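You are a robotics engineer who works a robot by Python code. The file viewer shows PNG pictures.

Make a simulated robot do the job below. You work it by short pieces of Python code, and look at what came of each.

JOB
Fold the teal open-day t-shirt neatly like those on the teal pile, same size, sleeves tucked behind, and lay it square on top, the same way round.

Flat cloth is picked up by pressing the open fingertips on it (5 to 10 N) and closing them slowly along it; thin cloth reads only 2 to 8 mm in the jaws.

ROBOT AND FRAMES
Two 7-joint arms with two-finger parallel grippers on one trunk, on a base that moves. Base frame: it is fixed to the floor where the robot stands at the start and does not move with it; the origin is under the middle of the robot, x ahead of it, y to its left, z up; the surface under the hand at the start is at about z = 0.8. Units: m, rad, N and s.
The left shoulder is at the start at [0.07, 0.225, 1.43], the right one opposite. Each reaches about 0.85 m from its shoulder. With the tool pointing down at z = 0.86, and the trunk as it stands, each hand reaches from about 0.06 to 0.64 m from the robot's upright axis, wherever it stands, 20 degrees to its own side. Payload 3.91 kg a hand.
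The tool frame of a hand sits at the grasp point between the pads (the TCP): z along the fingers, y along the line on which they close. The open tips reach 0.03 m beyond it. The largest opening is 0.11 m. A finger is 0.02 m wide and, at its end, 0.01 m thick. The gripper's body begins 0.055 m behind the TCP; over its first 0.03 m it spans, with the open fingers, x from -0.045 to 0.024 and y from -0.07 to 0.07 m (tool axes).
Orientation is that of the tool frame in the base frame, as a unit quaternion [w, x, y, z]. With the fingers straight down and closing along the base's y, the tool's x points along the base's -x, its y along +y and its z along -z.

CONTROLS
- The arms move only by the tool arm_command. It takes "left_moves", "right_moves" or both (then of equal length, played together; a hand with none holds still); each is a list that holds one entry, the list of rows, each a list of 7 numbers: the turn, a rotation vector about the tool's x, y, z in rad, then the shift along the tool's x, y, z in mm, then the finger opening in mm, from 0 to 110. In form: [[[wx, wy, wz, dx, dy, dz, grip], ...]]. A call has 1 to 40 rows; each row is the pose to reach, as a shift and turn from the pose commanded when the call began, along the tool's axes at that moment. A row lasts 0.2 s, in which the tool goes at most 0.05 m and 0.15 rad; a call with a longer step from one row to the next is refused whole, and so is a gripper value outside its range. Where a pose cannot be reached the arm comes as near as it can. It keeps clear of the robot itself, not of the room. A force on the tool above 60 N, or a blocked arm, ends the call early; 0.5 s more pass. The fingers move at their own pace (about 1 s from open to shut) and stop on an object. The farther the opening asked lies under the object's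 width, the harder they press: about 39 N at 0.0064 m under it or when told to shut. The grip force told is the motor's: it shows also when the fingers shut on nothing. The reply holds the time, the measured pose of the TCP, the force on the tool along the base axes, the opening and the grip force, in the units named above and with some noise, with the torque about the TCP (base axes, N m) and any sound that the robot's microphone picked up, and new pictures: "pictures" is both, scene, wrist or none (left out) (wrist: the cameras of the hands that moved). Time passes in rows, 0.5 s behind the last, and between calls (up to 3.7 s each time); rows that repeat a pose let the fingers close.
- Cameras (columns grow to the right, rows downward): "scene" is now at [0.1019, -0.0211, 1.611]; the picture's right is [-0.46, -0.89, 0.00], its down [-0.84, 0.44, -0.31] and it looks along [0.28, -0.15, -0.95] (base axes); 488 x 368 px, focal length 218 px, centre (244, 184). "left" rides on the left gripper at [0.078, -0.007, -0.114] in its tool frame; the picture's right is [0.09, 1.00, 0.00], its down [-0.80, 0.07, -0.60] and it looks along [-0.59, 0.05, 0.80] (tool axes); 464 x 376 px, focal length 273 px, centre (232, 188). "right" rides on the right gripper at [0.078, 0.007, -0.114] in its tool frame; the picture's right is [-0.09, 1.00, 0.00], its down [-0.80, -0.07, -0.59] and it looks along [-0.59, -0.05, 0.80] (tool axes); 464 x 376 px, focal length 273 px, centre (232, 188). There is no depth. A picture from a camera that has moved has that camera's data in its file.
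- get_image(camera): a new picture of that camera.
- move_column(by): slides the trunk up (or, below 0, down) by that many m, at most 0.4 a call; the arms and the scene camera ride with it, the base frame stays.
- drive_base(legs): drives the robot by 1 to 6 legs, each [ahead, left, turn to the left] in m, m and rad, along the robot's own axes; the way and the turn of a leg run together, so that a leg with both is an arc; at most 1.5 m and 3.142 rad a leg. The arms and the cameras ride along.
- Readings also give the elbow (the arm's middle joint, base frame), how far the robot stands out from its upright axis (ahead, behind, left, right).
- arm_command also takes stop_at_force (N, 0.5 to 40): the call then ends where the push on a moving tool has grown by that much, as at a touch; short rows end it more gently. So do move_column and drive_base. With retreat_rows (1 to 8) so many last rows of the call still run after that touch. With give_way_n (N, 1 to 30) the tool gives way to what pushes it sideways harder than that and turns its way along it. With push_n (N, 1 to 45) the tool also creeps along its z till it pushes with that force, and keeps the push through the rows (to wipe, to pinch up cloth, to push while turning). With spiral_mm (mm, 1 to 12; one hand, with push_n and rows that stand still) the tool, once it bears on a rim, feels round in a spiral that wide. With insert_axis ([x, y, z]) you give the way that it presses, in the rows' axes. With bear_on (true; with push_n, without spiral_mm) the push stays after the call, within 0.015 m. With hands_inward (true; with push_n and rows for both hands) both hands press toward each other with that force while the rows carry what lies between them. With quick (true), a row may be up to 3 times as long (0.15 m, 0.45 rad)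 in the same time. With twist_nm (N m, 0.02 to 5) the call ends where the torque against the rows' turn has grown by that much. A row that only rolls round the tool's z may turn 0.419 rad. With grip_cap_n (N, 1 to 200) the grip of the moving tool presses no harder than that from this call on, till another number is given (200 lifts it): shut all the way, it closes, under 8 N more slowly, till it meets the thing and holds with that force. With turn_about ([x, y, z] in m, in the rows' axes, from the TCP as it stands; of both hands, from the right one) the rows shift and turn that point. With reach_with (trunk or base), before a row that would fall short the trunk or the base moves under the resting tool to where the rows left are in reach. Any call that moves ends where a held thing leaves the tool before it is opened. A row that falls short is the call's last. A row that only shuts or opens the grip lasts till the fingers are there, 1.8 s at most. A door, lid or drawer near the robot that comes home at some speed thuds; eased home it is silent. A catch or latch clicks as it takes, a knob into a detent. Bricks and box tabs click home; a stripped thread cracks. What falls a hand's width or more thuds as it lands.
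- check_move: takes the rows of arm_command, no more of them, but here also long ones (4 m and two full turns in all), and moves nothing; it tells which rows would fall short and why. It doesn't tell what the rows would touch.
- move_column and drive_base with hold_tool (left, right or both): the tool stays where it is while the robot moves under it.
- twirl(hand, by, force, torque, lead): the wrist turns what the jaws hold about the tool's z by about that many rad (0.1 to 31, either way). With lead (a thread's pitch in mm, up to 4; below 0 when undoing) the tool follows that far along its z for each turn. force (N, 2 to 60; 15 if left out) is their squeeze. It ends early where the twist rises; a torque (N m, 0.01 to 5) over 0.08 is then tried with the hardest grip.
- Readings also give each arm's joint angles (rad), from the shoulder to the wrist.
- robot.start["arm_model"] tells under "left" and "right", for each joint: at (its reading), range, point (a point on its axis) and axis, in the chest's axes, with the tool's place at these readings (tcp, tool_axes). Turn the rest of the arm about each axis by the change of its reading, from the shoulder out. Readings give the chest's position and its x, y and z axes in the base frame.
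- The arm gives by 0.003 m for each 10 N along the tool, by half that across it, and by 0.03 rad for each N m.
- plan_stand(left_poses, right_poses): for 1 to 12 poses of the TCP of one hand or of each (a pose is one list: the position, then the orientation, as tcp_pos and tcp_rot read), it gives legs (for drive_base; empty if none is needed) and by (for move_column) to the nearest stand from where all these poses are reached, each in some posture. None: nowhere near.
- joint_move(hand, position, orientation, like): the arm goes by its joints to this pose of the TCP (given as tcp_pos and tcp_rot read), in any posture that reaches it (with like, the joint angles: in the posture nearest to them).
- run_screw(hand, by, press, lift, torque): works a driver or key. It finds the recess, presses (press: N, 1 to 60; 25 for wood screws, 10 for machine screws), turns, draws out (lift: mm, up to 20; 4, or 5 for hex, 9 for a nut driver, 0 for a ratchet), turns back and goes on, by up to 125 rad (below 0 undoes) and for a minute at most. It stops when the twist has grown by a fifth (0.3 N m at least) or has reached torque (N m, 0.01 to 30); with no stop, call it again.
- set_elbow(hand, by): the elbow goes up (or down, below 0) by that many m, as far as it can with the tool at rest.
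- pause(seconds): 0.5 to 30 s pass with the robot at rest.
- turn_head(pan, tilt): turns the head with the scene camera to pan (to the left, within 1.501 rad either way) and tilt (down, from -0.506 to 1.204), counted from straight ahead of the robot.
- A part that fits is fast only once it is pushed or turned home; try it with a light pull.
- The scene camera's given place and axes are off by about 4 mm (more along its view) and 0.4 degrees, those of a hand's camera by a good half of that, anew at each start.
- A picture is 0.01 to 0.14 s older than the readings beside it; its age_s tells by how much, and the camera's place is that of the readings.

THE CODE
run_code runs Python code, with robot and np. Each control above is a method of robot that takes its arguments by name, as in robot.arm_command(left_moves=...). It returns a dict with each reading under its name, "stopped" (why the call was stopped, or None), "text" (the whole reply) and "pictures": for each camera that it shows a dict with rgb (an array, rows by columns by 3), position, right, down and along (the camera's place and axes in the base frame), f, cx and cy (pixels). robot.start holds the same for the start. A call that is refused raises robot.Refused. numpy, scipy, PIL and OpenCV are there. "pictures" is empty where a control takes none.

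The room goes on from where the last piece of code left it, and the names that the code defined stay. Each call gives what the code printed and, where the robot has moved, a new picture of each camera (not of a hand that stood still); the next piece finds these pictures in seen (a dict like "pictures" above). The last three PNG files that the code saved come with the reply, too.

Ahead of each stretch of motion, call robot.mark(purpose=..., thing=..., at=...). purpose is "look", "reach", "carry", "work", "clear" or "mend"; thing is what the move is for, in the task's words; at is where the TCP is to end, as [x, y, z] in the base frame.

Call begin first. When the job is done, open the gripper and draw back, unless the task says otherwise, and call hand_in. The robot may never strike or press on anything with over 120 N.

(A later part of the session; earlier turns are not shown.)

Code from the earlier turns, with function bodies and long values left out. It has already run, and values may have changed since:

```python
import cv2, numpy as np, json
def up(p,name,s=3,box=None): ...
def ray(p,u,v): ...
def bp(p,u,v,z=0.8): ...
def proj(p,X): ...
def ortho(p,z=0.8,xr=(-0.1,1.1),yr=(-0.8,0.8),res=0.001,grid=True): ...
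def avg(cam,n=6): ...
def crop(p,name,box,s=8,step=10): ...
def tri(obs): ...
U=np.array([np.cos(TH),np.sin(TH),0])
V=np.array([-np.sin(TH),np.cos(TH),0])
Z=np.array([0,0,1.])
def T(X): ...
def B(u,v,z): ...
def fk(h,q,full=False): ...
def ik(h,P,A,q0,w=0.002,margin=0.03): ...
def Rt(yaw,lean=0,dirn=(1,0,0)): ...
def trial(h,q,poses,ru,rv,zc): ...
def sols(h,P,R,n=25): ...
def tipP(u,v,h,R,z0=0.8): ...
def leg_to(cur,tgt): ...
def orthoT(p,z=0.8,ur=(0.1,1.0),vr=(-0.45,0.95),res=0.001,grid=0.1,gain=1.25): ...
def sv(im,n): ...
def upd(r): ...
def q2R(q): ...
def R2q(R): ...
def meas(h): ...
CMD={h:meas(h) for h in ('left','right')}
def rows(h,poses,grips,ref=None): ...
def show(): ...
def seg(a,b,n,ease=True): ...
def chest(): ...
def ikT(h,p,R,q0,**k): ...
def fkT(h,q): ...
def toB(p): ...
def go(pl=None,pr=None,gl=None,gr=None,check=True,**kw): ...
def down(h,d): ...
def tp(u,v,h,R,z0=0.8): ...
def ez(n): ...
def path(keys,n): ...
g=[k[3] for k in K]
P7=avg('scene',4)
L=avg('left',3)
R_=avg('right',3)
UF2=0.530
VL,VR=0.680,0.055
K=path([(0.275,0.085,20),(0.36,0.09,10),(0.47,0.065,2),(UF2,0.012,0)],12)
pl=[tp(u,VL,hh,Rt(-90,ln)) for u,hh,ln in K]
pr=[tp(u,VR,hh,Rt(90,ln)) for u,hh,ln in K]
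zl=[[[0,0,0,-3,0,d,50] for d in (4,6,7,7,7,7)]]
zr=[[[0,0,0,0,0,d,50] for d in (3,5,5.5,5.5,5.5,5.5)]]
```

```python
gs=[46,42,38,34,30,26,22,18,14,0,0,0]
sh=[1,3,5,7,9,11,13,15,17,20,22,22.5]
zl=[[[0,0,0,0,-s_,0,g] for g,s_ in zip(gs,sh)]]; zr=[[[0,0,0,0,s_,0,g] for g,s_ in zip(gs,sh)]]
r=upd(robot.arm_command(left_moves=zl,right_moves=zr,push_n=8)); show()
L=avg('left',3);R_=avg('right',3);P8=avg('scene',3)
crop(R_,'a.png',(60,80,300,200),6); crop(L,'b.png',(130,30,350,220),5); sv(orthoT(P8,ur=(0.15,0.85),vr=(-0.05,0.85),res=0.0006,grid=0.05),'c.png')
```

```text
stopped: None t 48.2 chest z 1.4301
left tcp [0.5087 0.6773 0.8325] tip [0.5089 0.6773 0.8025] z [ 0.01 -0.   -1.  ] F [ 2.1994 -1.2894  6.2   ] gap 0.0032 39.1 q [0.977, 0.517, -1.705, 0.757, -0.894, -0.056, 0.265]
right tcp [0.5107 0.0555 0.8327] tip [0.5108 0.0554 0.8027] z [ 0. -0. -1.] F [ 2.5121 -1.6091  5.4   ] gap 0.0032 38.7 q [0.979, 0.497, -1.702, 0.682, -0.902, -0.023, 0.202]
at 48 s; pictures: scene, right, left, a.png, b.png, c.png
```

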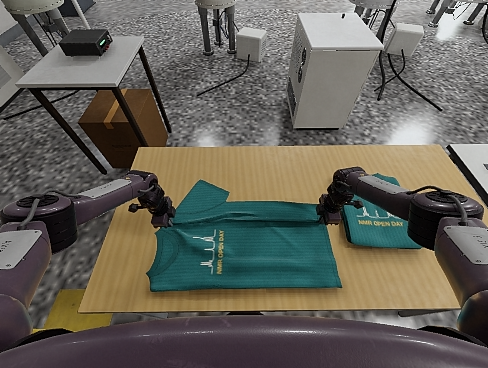

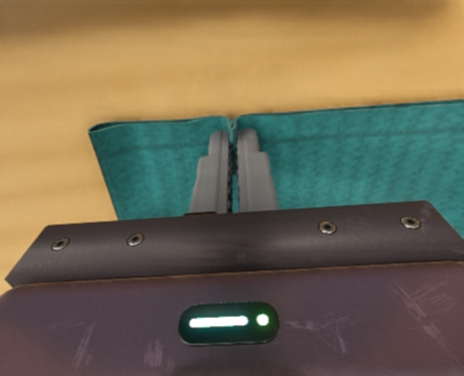

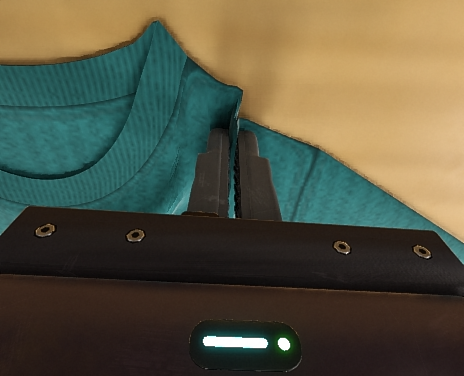

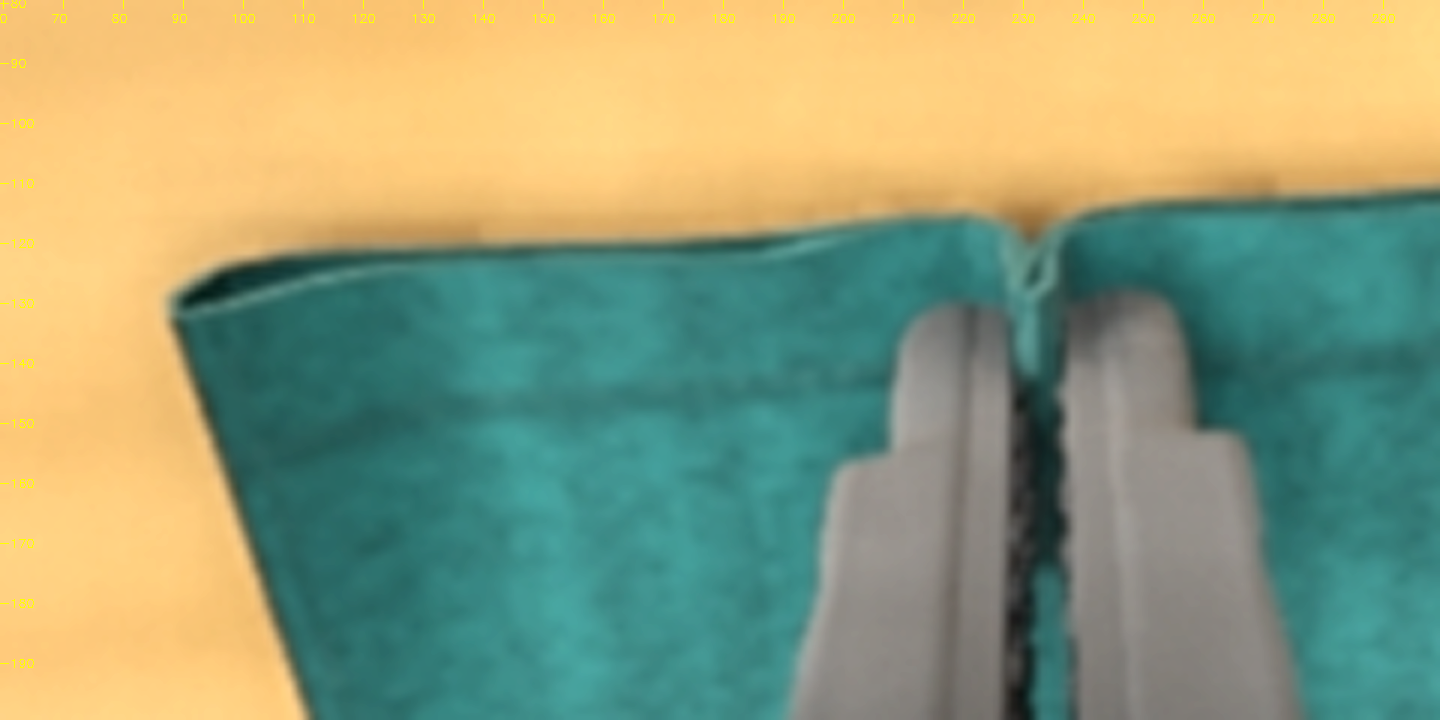

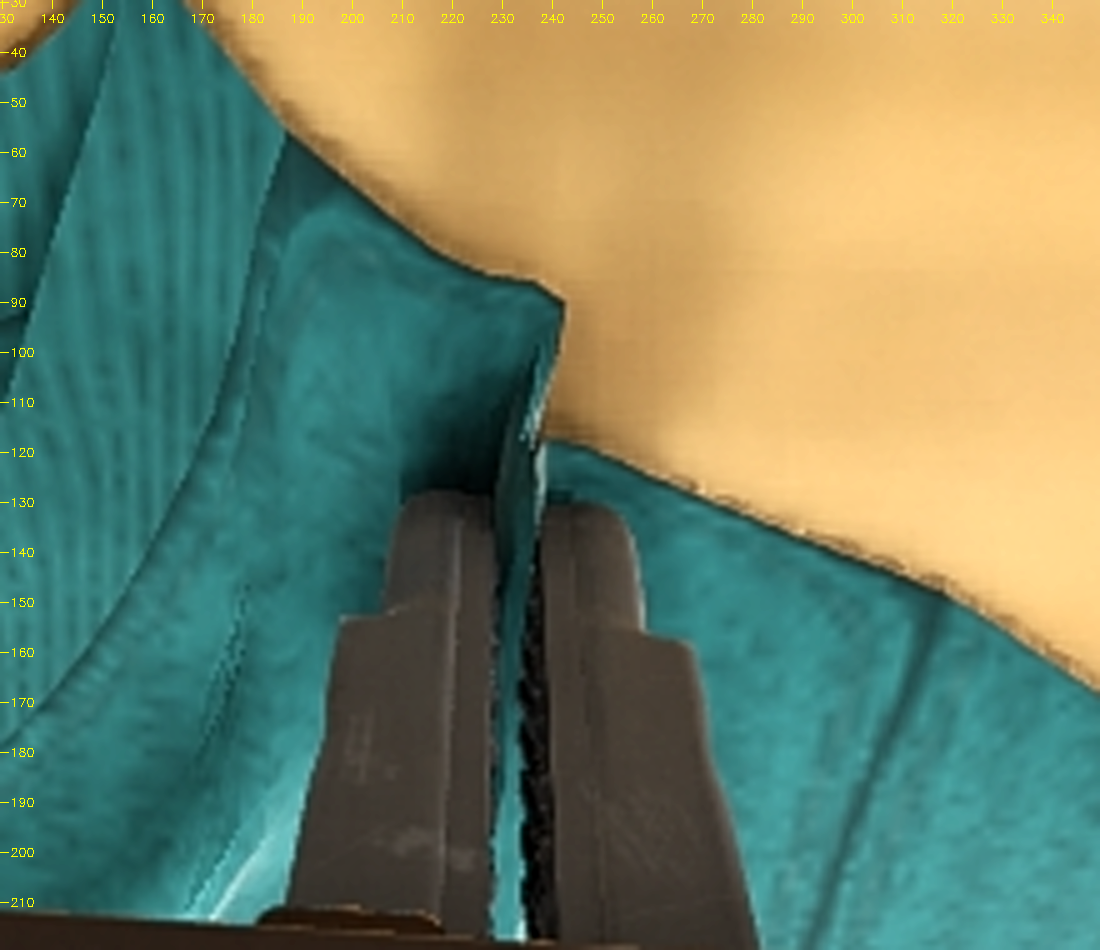

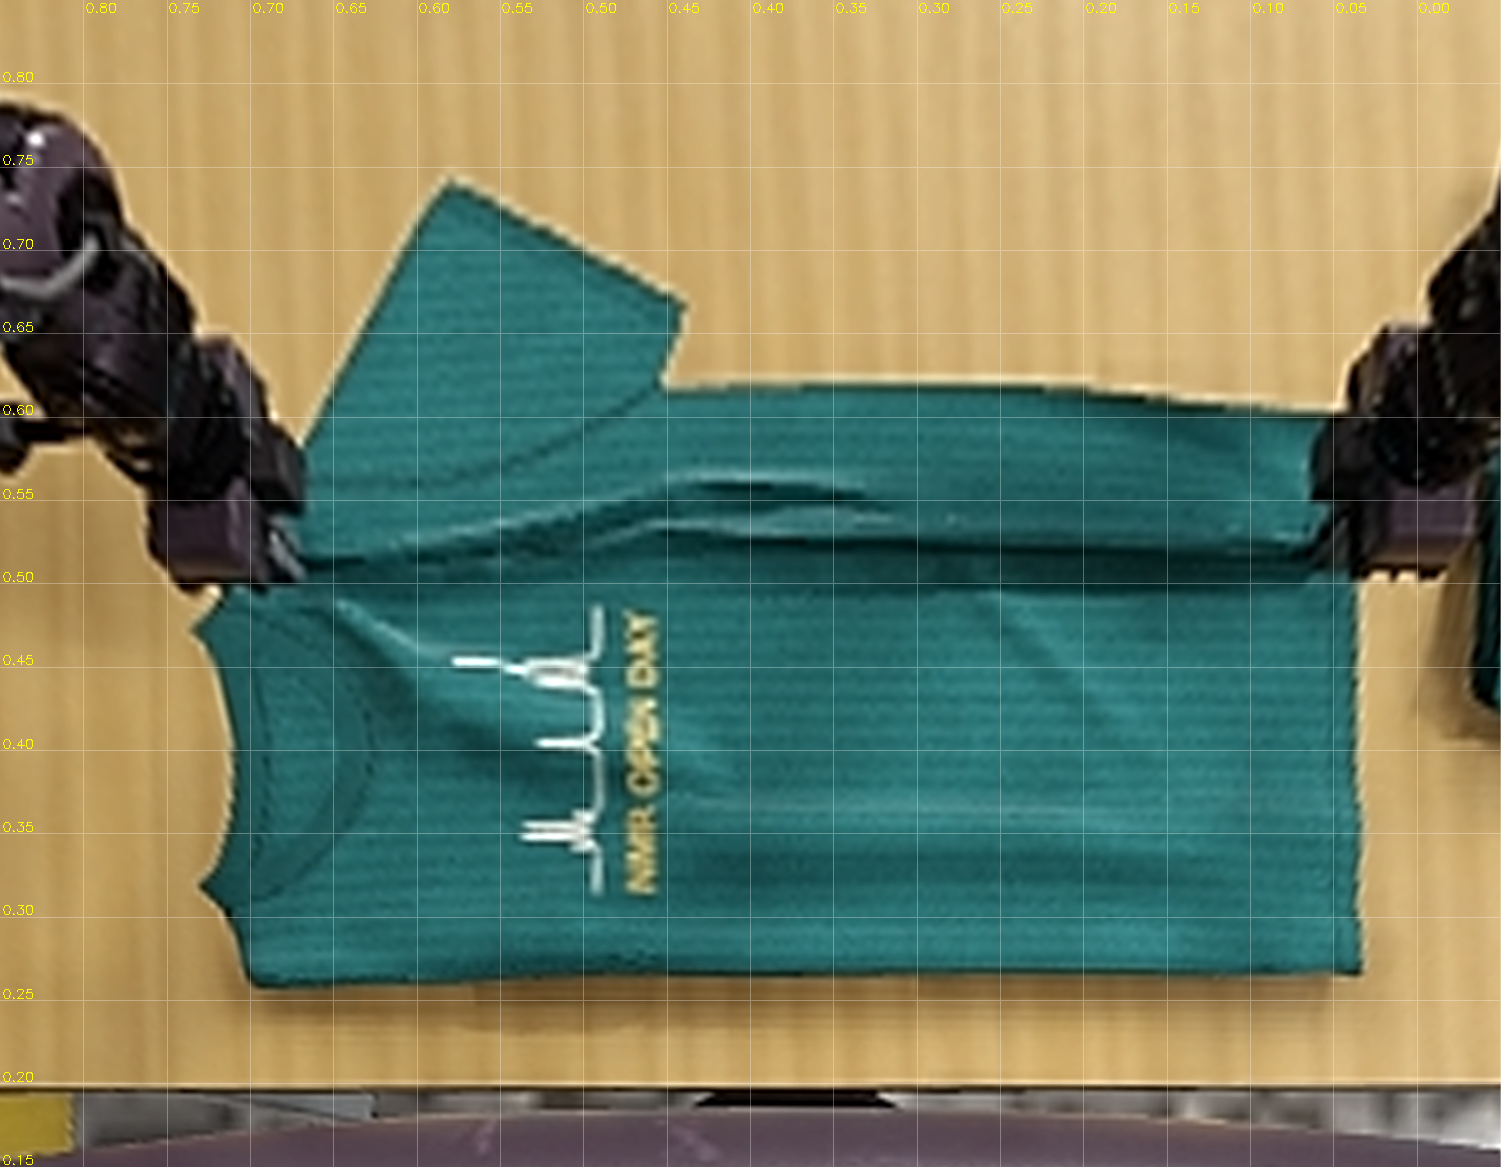

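```python
for h in CMD: CMD[h]=meas(h)
VL,VR=0.6775,0.0553
K=path([(0.510,0.004,0),(0.478,0.05,-3),(0.408,0.13,-9),(0.337,0.205,-13),(0.276,0.258,-15)],20)
sp=np.minimum(1,np.arange(1,21)/6)*0.002
pl=[tp(u,VL+s_,hh,Rt(-90,ln)) for (u,hh,ln),s_ in zip(K,sp)]; pr=[tp(u,VR-s_,hh,Rt(90,ln)) for (u,hh,ln),s_ in zip(K,sp)]
robot.mark(purpose="work",thing="fold the far side and sleeve of the teal t-shirt behind",at=toB(pr[-1][0]))
r=go(pl,pr,0,0); show()
P9=avg('scene',3); up(P9,'a.png',4,(60,170,420,340))
L=avg('left',3);R_=avg('right',3); up(R_,'b.png',3,(0,0,464,230)); up(L,'c.png',3,(0,0,464,230))
```

```text
stopped: None t 53.4 chest z 1.4314
left tcp [0.282  0.6778 1.084 ] tip [0.2741 0.6779 1.0551] z [-0.26  0.   -0.96] F [-0.9862 -0.5267 -1.8   ] gap 0.0032 39.1 q [1.681, 1.264, -2.044, 2.171, -1.415, 0.026, 0.895]
right tcp [0.2807 0.0523 1.0865] tip [0.273  0.0525 1.0575] z [-0.26  0.01 -0.97] F [-1.2273  0.5512  0.6   ] gap 0.0032 39.1 q [1.688, 1.319, -2.032, 2.145, -1.438, 0.026, 0.805]
at 54 s; pictures: scene, right, left, a.png, b.png, c.png
```

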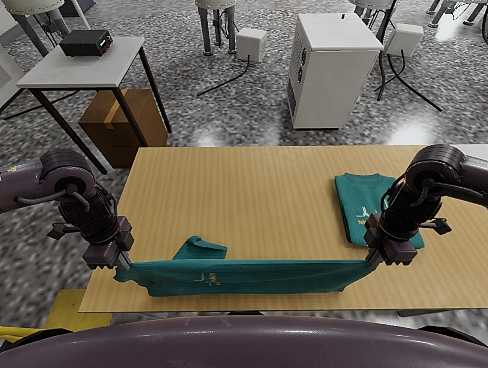

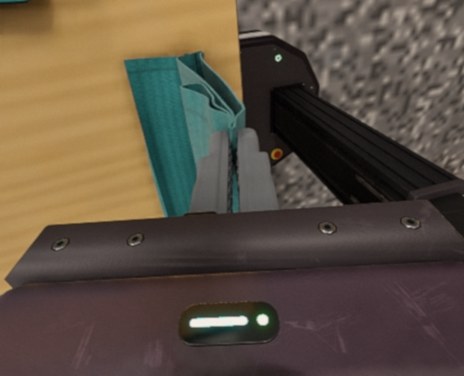

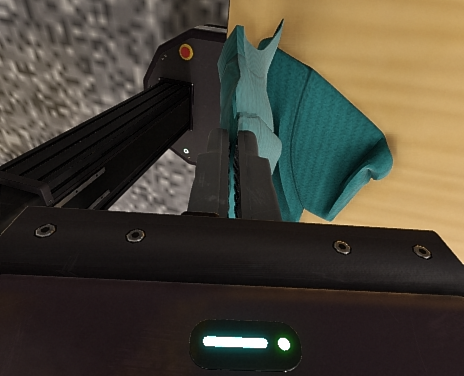

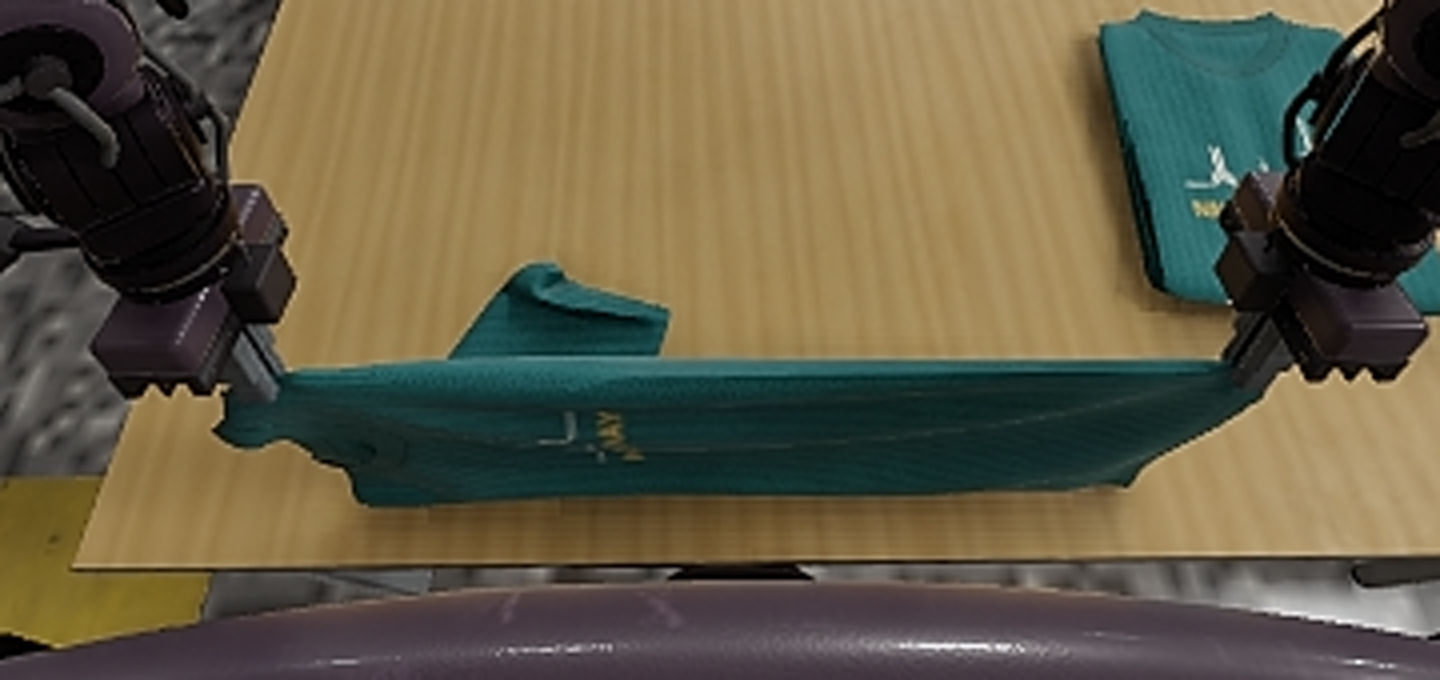

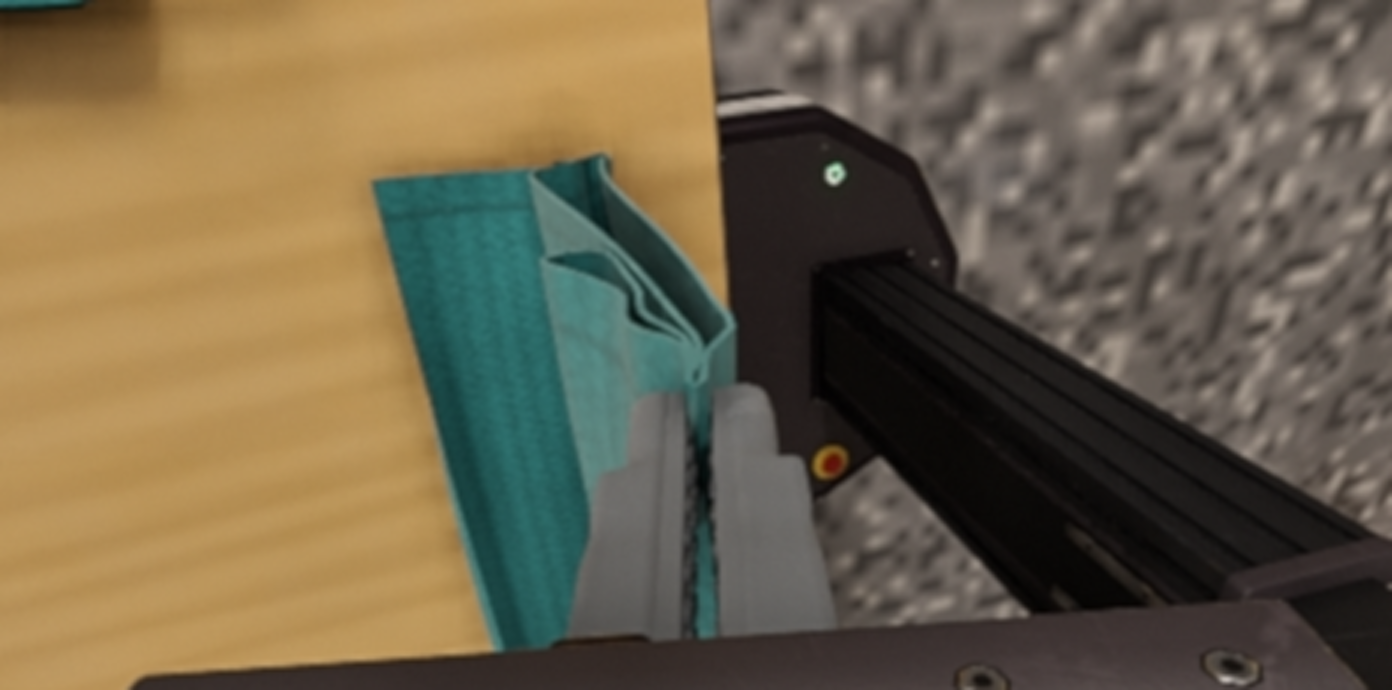

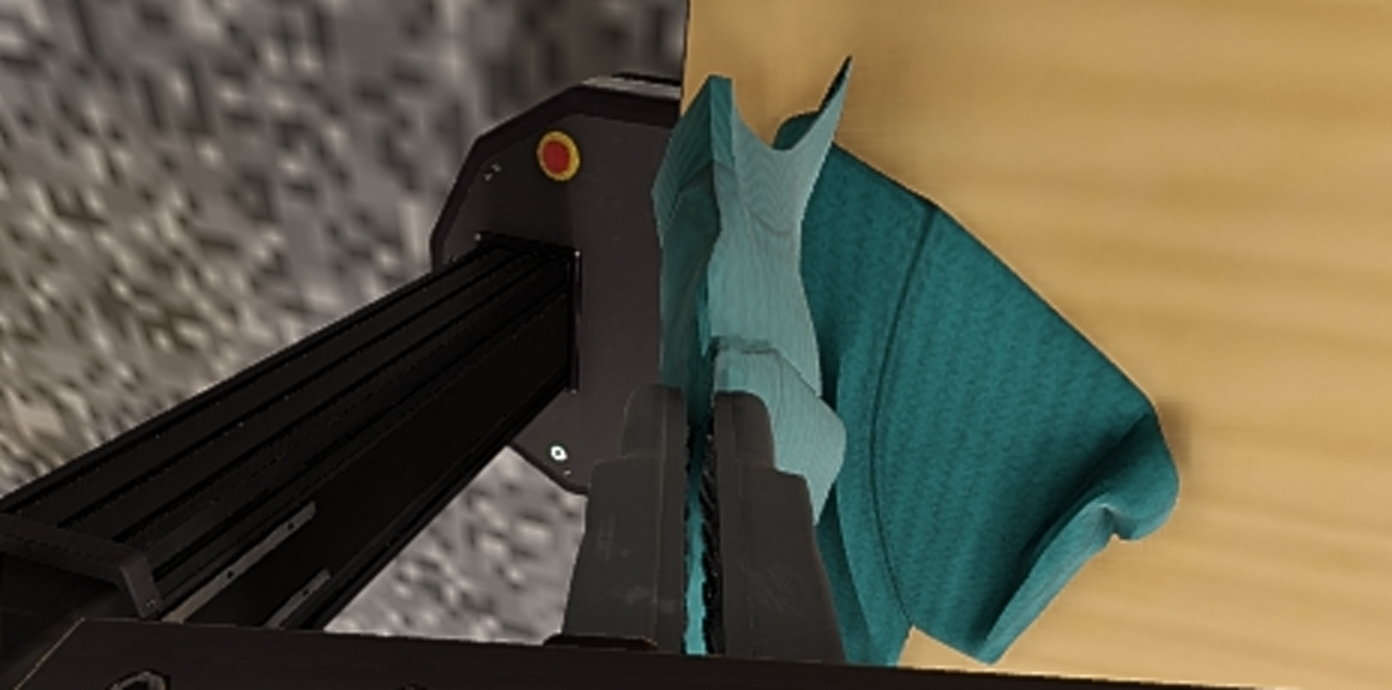

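```python
L=avg('left',8);R_=avg('right',8)
crop(L,'a.png',(200,10,400,225),6); crop(R_,'b.png',(110,35,270,220),6)
def bpv(p,u,v,vv):
    o,d=ray(p,u,v);o=T(o);d=T(d); return o+d*(vv-o[1])/d[1]
for vv in (0.56,0.575,0.59): print('sleeve2 tip',bpv(L,281,146,vv))
print('shoulder2',bpv(L,257,116,0.68),'neck near',bpv(L,283,19,0.74),'neck far',bpv(L,239,25,0.74))
print('sleeve1',T(bp(L,393,160,0.808)),T(bp(L,371,179,0.803)),T(bp(L,330,220,0.803)),T(bp(L,311,68,0.803)),'crease',T(bp(L,260,42,0.805)))
print('flap1 hem',T(bp(R_,124.5,60,0.802)),T(bp(R_,202,52,0.81)),'flap2 hem',bpv(R_,181,86,0.036))
```

```text
sleeve2 tip [0.2966 0.56   0.7939]
sleeve2 tip [0.2972 0.575  0.8248]
sleeve2 tip [0.2979 0.59   0.8557]
shoulder2 [0.2787 0.68   1.    ] neck near [0.2811 0.74   0.958 ] neck far [0.2675 0.74   1.0382]
sleeve1 [0.4543 0.5809 0.808 ] [0.4402 0.5411 0.803 ] [0.4078 0.4449 0.803 ] [0.3123 0.6811 0.803 ] crease [0.2417 0.7023 0.805 ]
flap1 hem [0.3444 0.0385 0.802 ] [0.2468 0.0413 0.81  ] flap2 hem [0.2908 0.036  0.9687]
at 54 s; pictures: a.png, b.png
```

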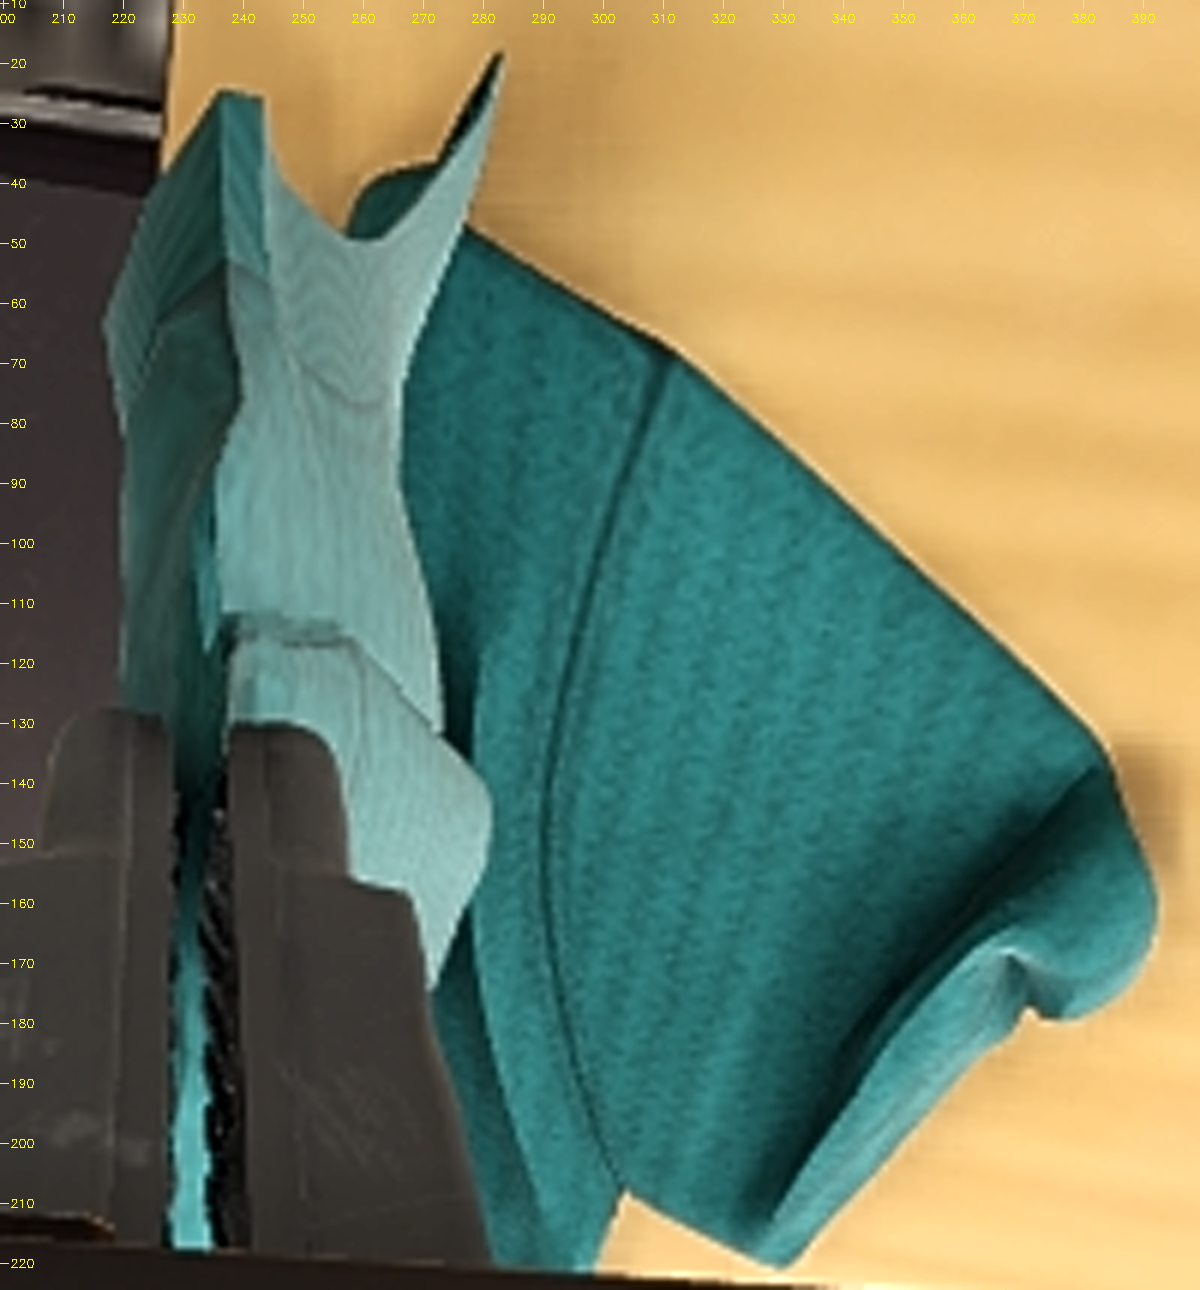

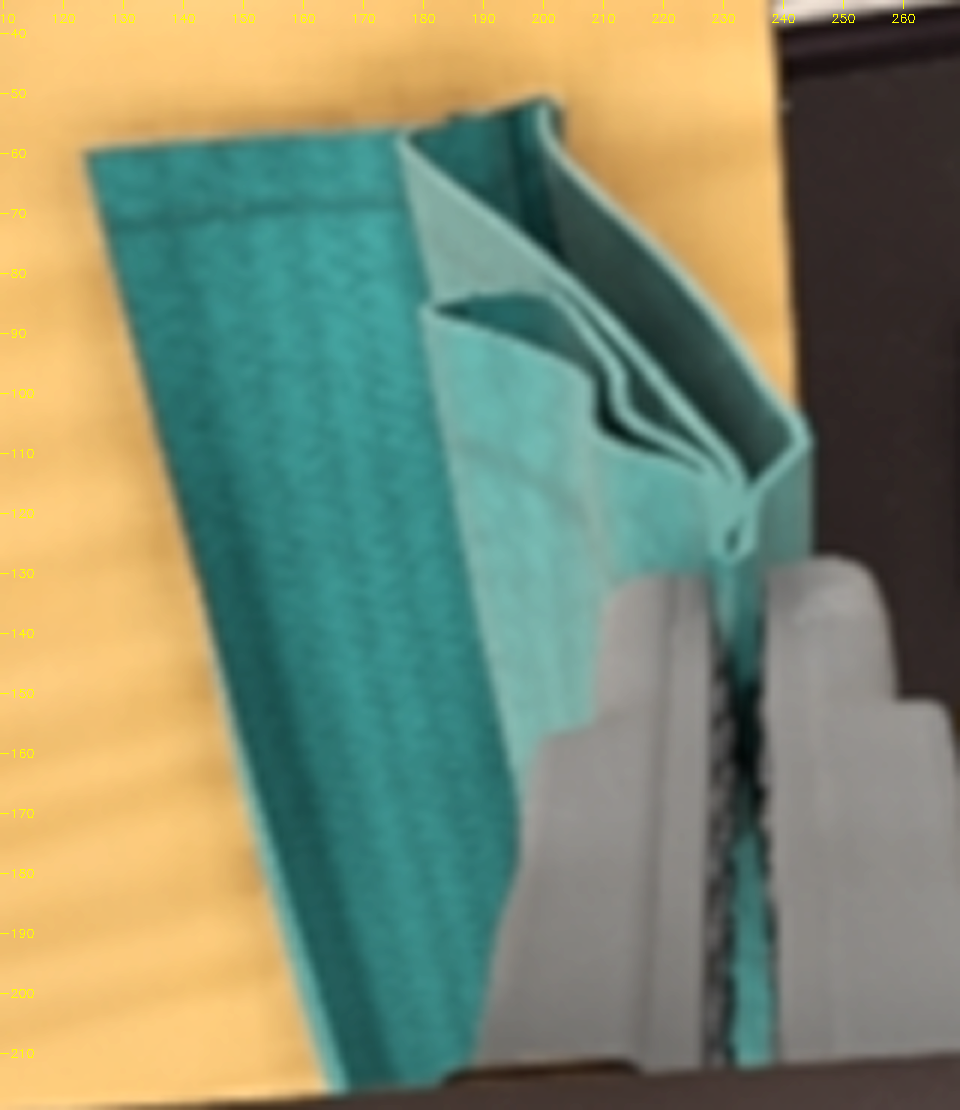

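```python
K=path([(0.276,0.258,-15),(0.305,0.236,-15),(0.352,0.183,-15),(0.412,0.11,-15)],12)
pl=[tp(u,VL+0.002,hh,Rt(-90,ln)) for u,hh,ln in K]; pr=[tp(u,VR-0.002,hh,Rt(90,ln)) for u,hh,ln in K]
robot.mark(purpose="work",thing="fold the far side and sleeve of the teal t-shirt behind",at=toB([0.51,VR,0.842]))
r=go(pl,pr,0,0); show()
P9=avg('scene',3); sv(orthoT(P9,ur=(0.15,0.7),vr=(-0.05,0.85),res=0.0007,grid=0.05),'a.png')
L=avg('left',4);R_=avg('right',4); crop(L,'b.png',(60,0,360,225),4); crop(R_,'c.png',(130,30,400,220),4)
```

```text
stopped: None t 57.2 chest z 1.4297
left tcp [0.4172 0.6788 0.9349] tip [0.4092 0.6789 0.906 ] z [-0.26  0.   -0.96] F [-2.4485 -1.2062  1.9   ] gap 0.0032 39.0 q [1.372, 0.742, -2.105, 1.353, -1.1, 0.147, 0.646]
right tcp [0.4161 0.0526 0.9378] tip [0.4084 0.0528 0.9088] z [-0.26  0.01 -0.97] F [-0.6289  0.3232  1.2   ] gap 0.0032 39.2 q [1.372, 0.771, -2.094, 1.335, -1.107, 0.154, 0.585]
at 58 s; pictures: scene, right, left, a.png, b.png, c.png
```

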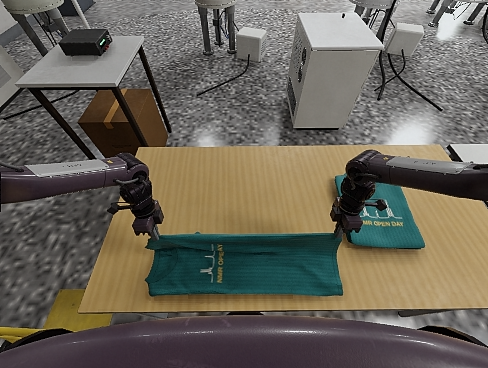

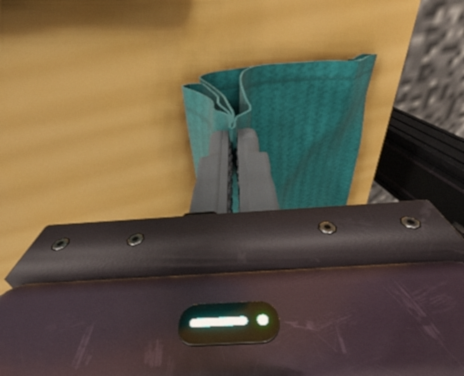

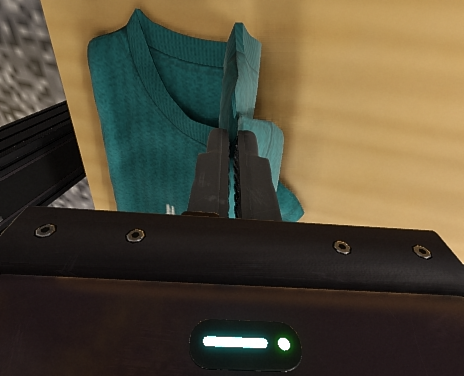

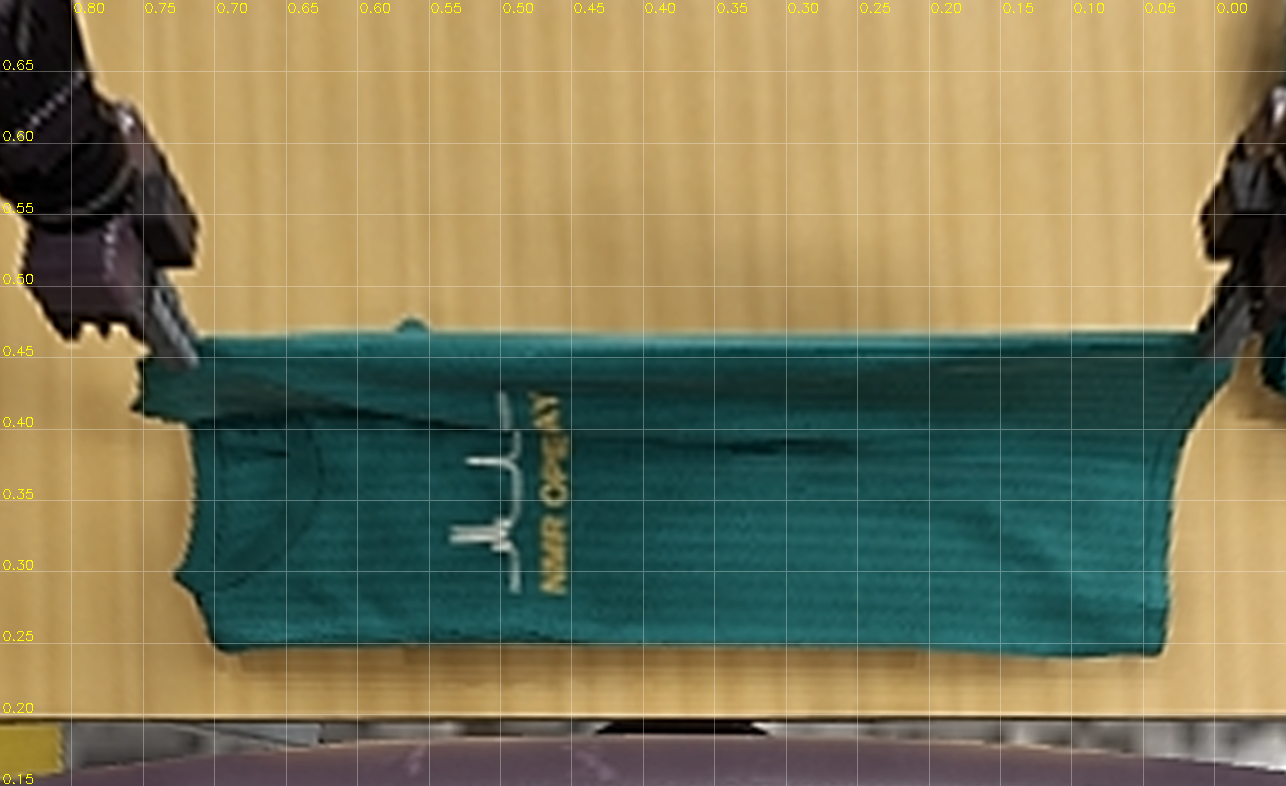

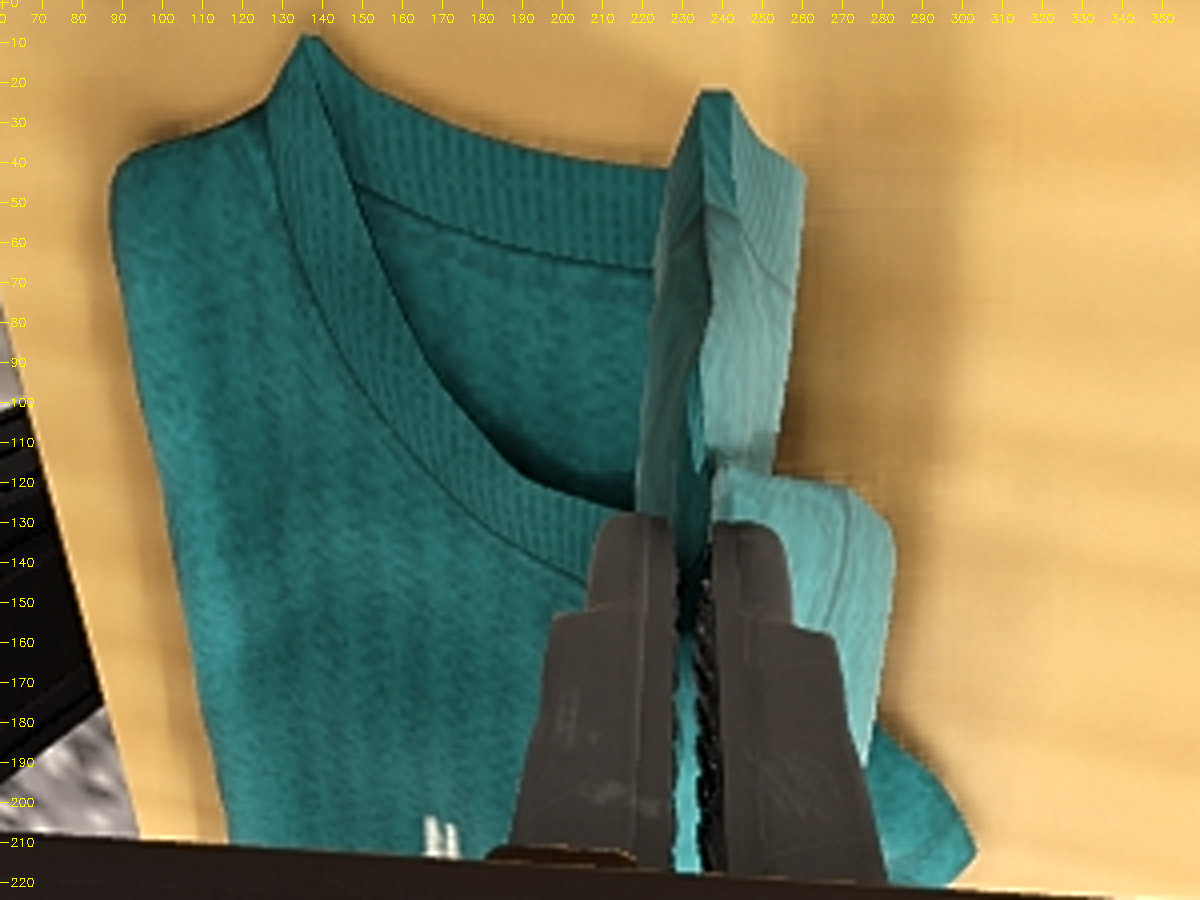

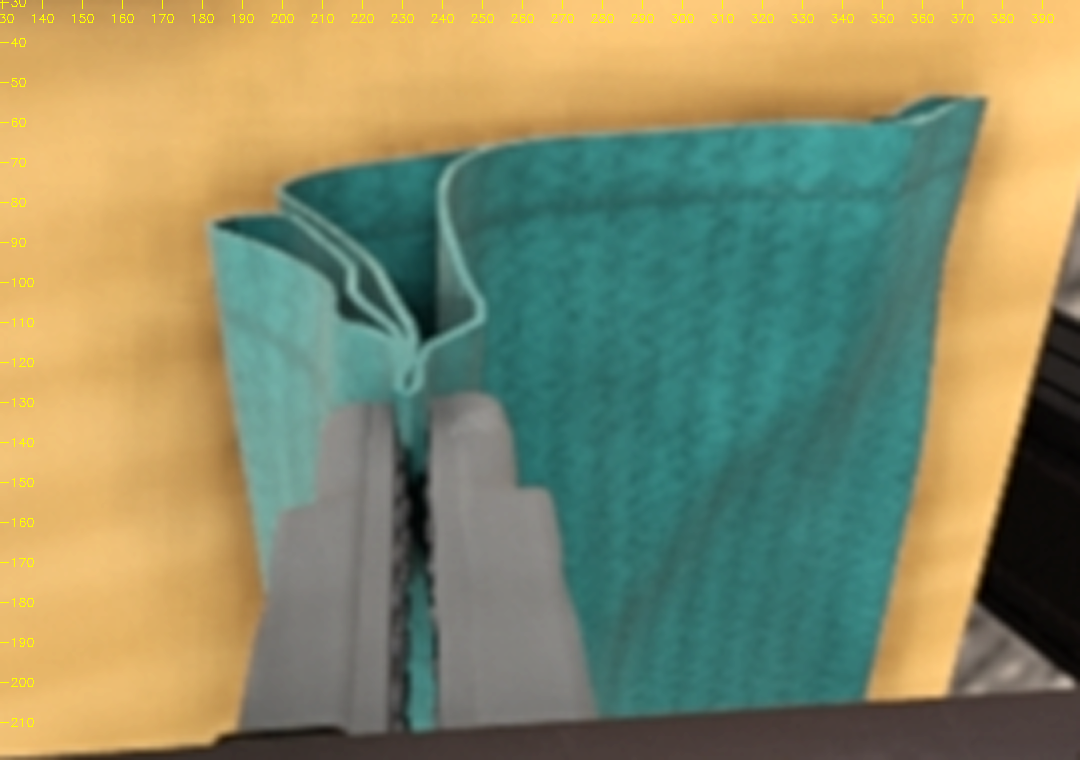

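```python
def section(p,vv,ur,zr=(0.78,0.95),res=0.00025):
    us=np.arange(ur[0],ur[1],res); zs=np.arange(zr[1],zr[0],-res); UU,ZZ=np.meshgrid(us,zs)
    uv=proj(p,UU[...,None]*U+vv*V+ZZ[...,None]*Z).astype(np.float32)
    im=np.clip(cv2.remap(p['rgb'],uv[...,0],uv[...,1],cv2.INTER_CUBIC)*1.3,0,255).astype(np.uint8)
    for x in np.arange(np.ceil(ur[0]*50)/50,ur[1],0.02): c=int((x-ur[0])/res); cv2.line(im,(c,0),(c,8),(255,255,0),1); cv2.putText(im,'%.2f'%x,(c-14,22),0,0.4,(255,255,255),1)
    for x in np.arange(np.ceil(zr[0]*50)/50,zr[1],0.02): c=int((zr[1]-x)/res); cv2.line(im,(0,c),(8,c),(255,255,0),1); cv2.putText(im,'%.2f'%x,(10,c+4),0,0.4,(255,255,255),1)
    return im
sv(section(R_,0.036,(0.2,0.5)),'a.png')
print('tip',T(bp(L,303,212,0.803)),'crease1',T(bp(L,88,45,0.808)),T(bp(R_,376,54,0.806)),'neck',T(bp(L,137,8,0.806)))
```

```text
tip [0.4744 0.5655 0.803 ] crease1 [0.2422 0.7006 0.808 ] [0.237  0.0409 0.806 ] neck [0.2953 0.7349 0.806 ]
at 58 s; pictures: a.png
```

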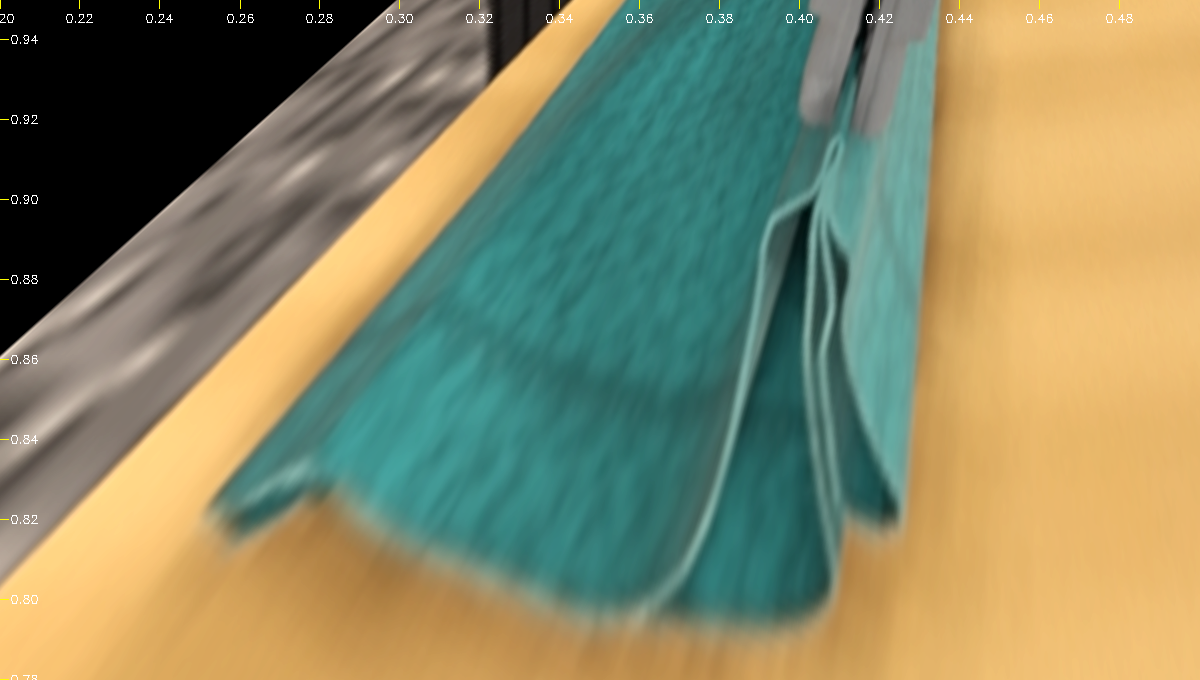

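```python
K=path([(0.412,0.11,-15),(0.428,0.088,-15),(0.457,0.060,-15),(0.481,0.034,-14),(0.499,0.016,-13)],9)
pl=[tp(u,VL+0.002,hh,Rt(-90,ln)) for u,hh,ln in K]; pr=[tp(u+0.001,VR-0.002,hh,Rt(90,ln)) for u,hh,ln in K]
r=go(pl,pr,0,0); show()
P9=avg('scene',3); sv(orthoT(P9,ur=(0.15,0.7),vr=(-0.05,0.85),res=0.0007,grid=0.05),'a.png')
L=avg('left',4);R_=avg('right',4); crop(L,'b.png',(0,0,360,225),4); crop(R_,'c.png',(150,50,464,220),4)
```

```text
stopped: None t 60.4 chest z 1.4297
left tcp [0.5057 0.6797 0.8393] tip [0.4987 0.6799 0.8101] z [-0.23  0.01 -0.97] F [-1.6291 -1.4683  2.9   ] gap 0.0032 39.1 q [1.037, 0.143, -2.435, 0.246, -0.897, 0.714, 0.513]
right tcp [0.5058 0.0526 0.8423] tip [0.4991 0.0528 0.8131] z [-0.23  0.01 -0.97] F [-1.3941 -0.2375  2.3   ] gap 0.0032 39.1 q [1.031, 0.155, -2.466, 0.22, -0.867, 0.759, 0.506]
at 61 s; pictures: scene, right, left, a.png, b.png, c.png
```

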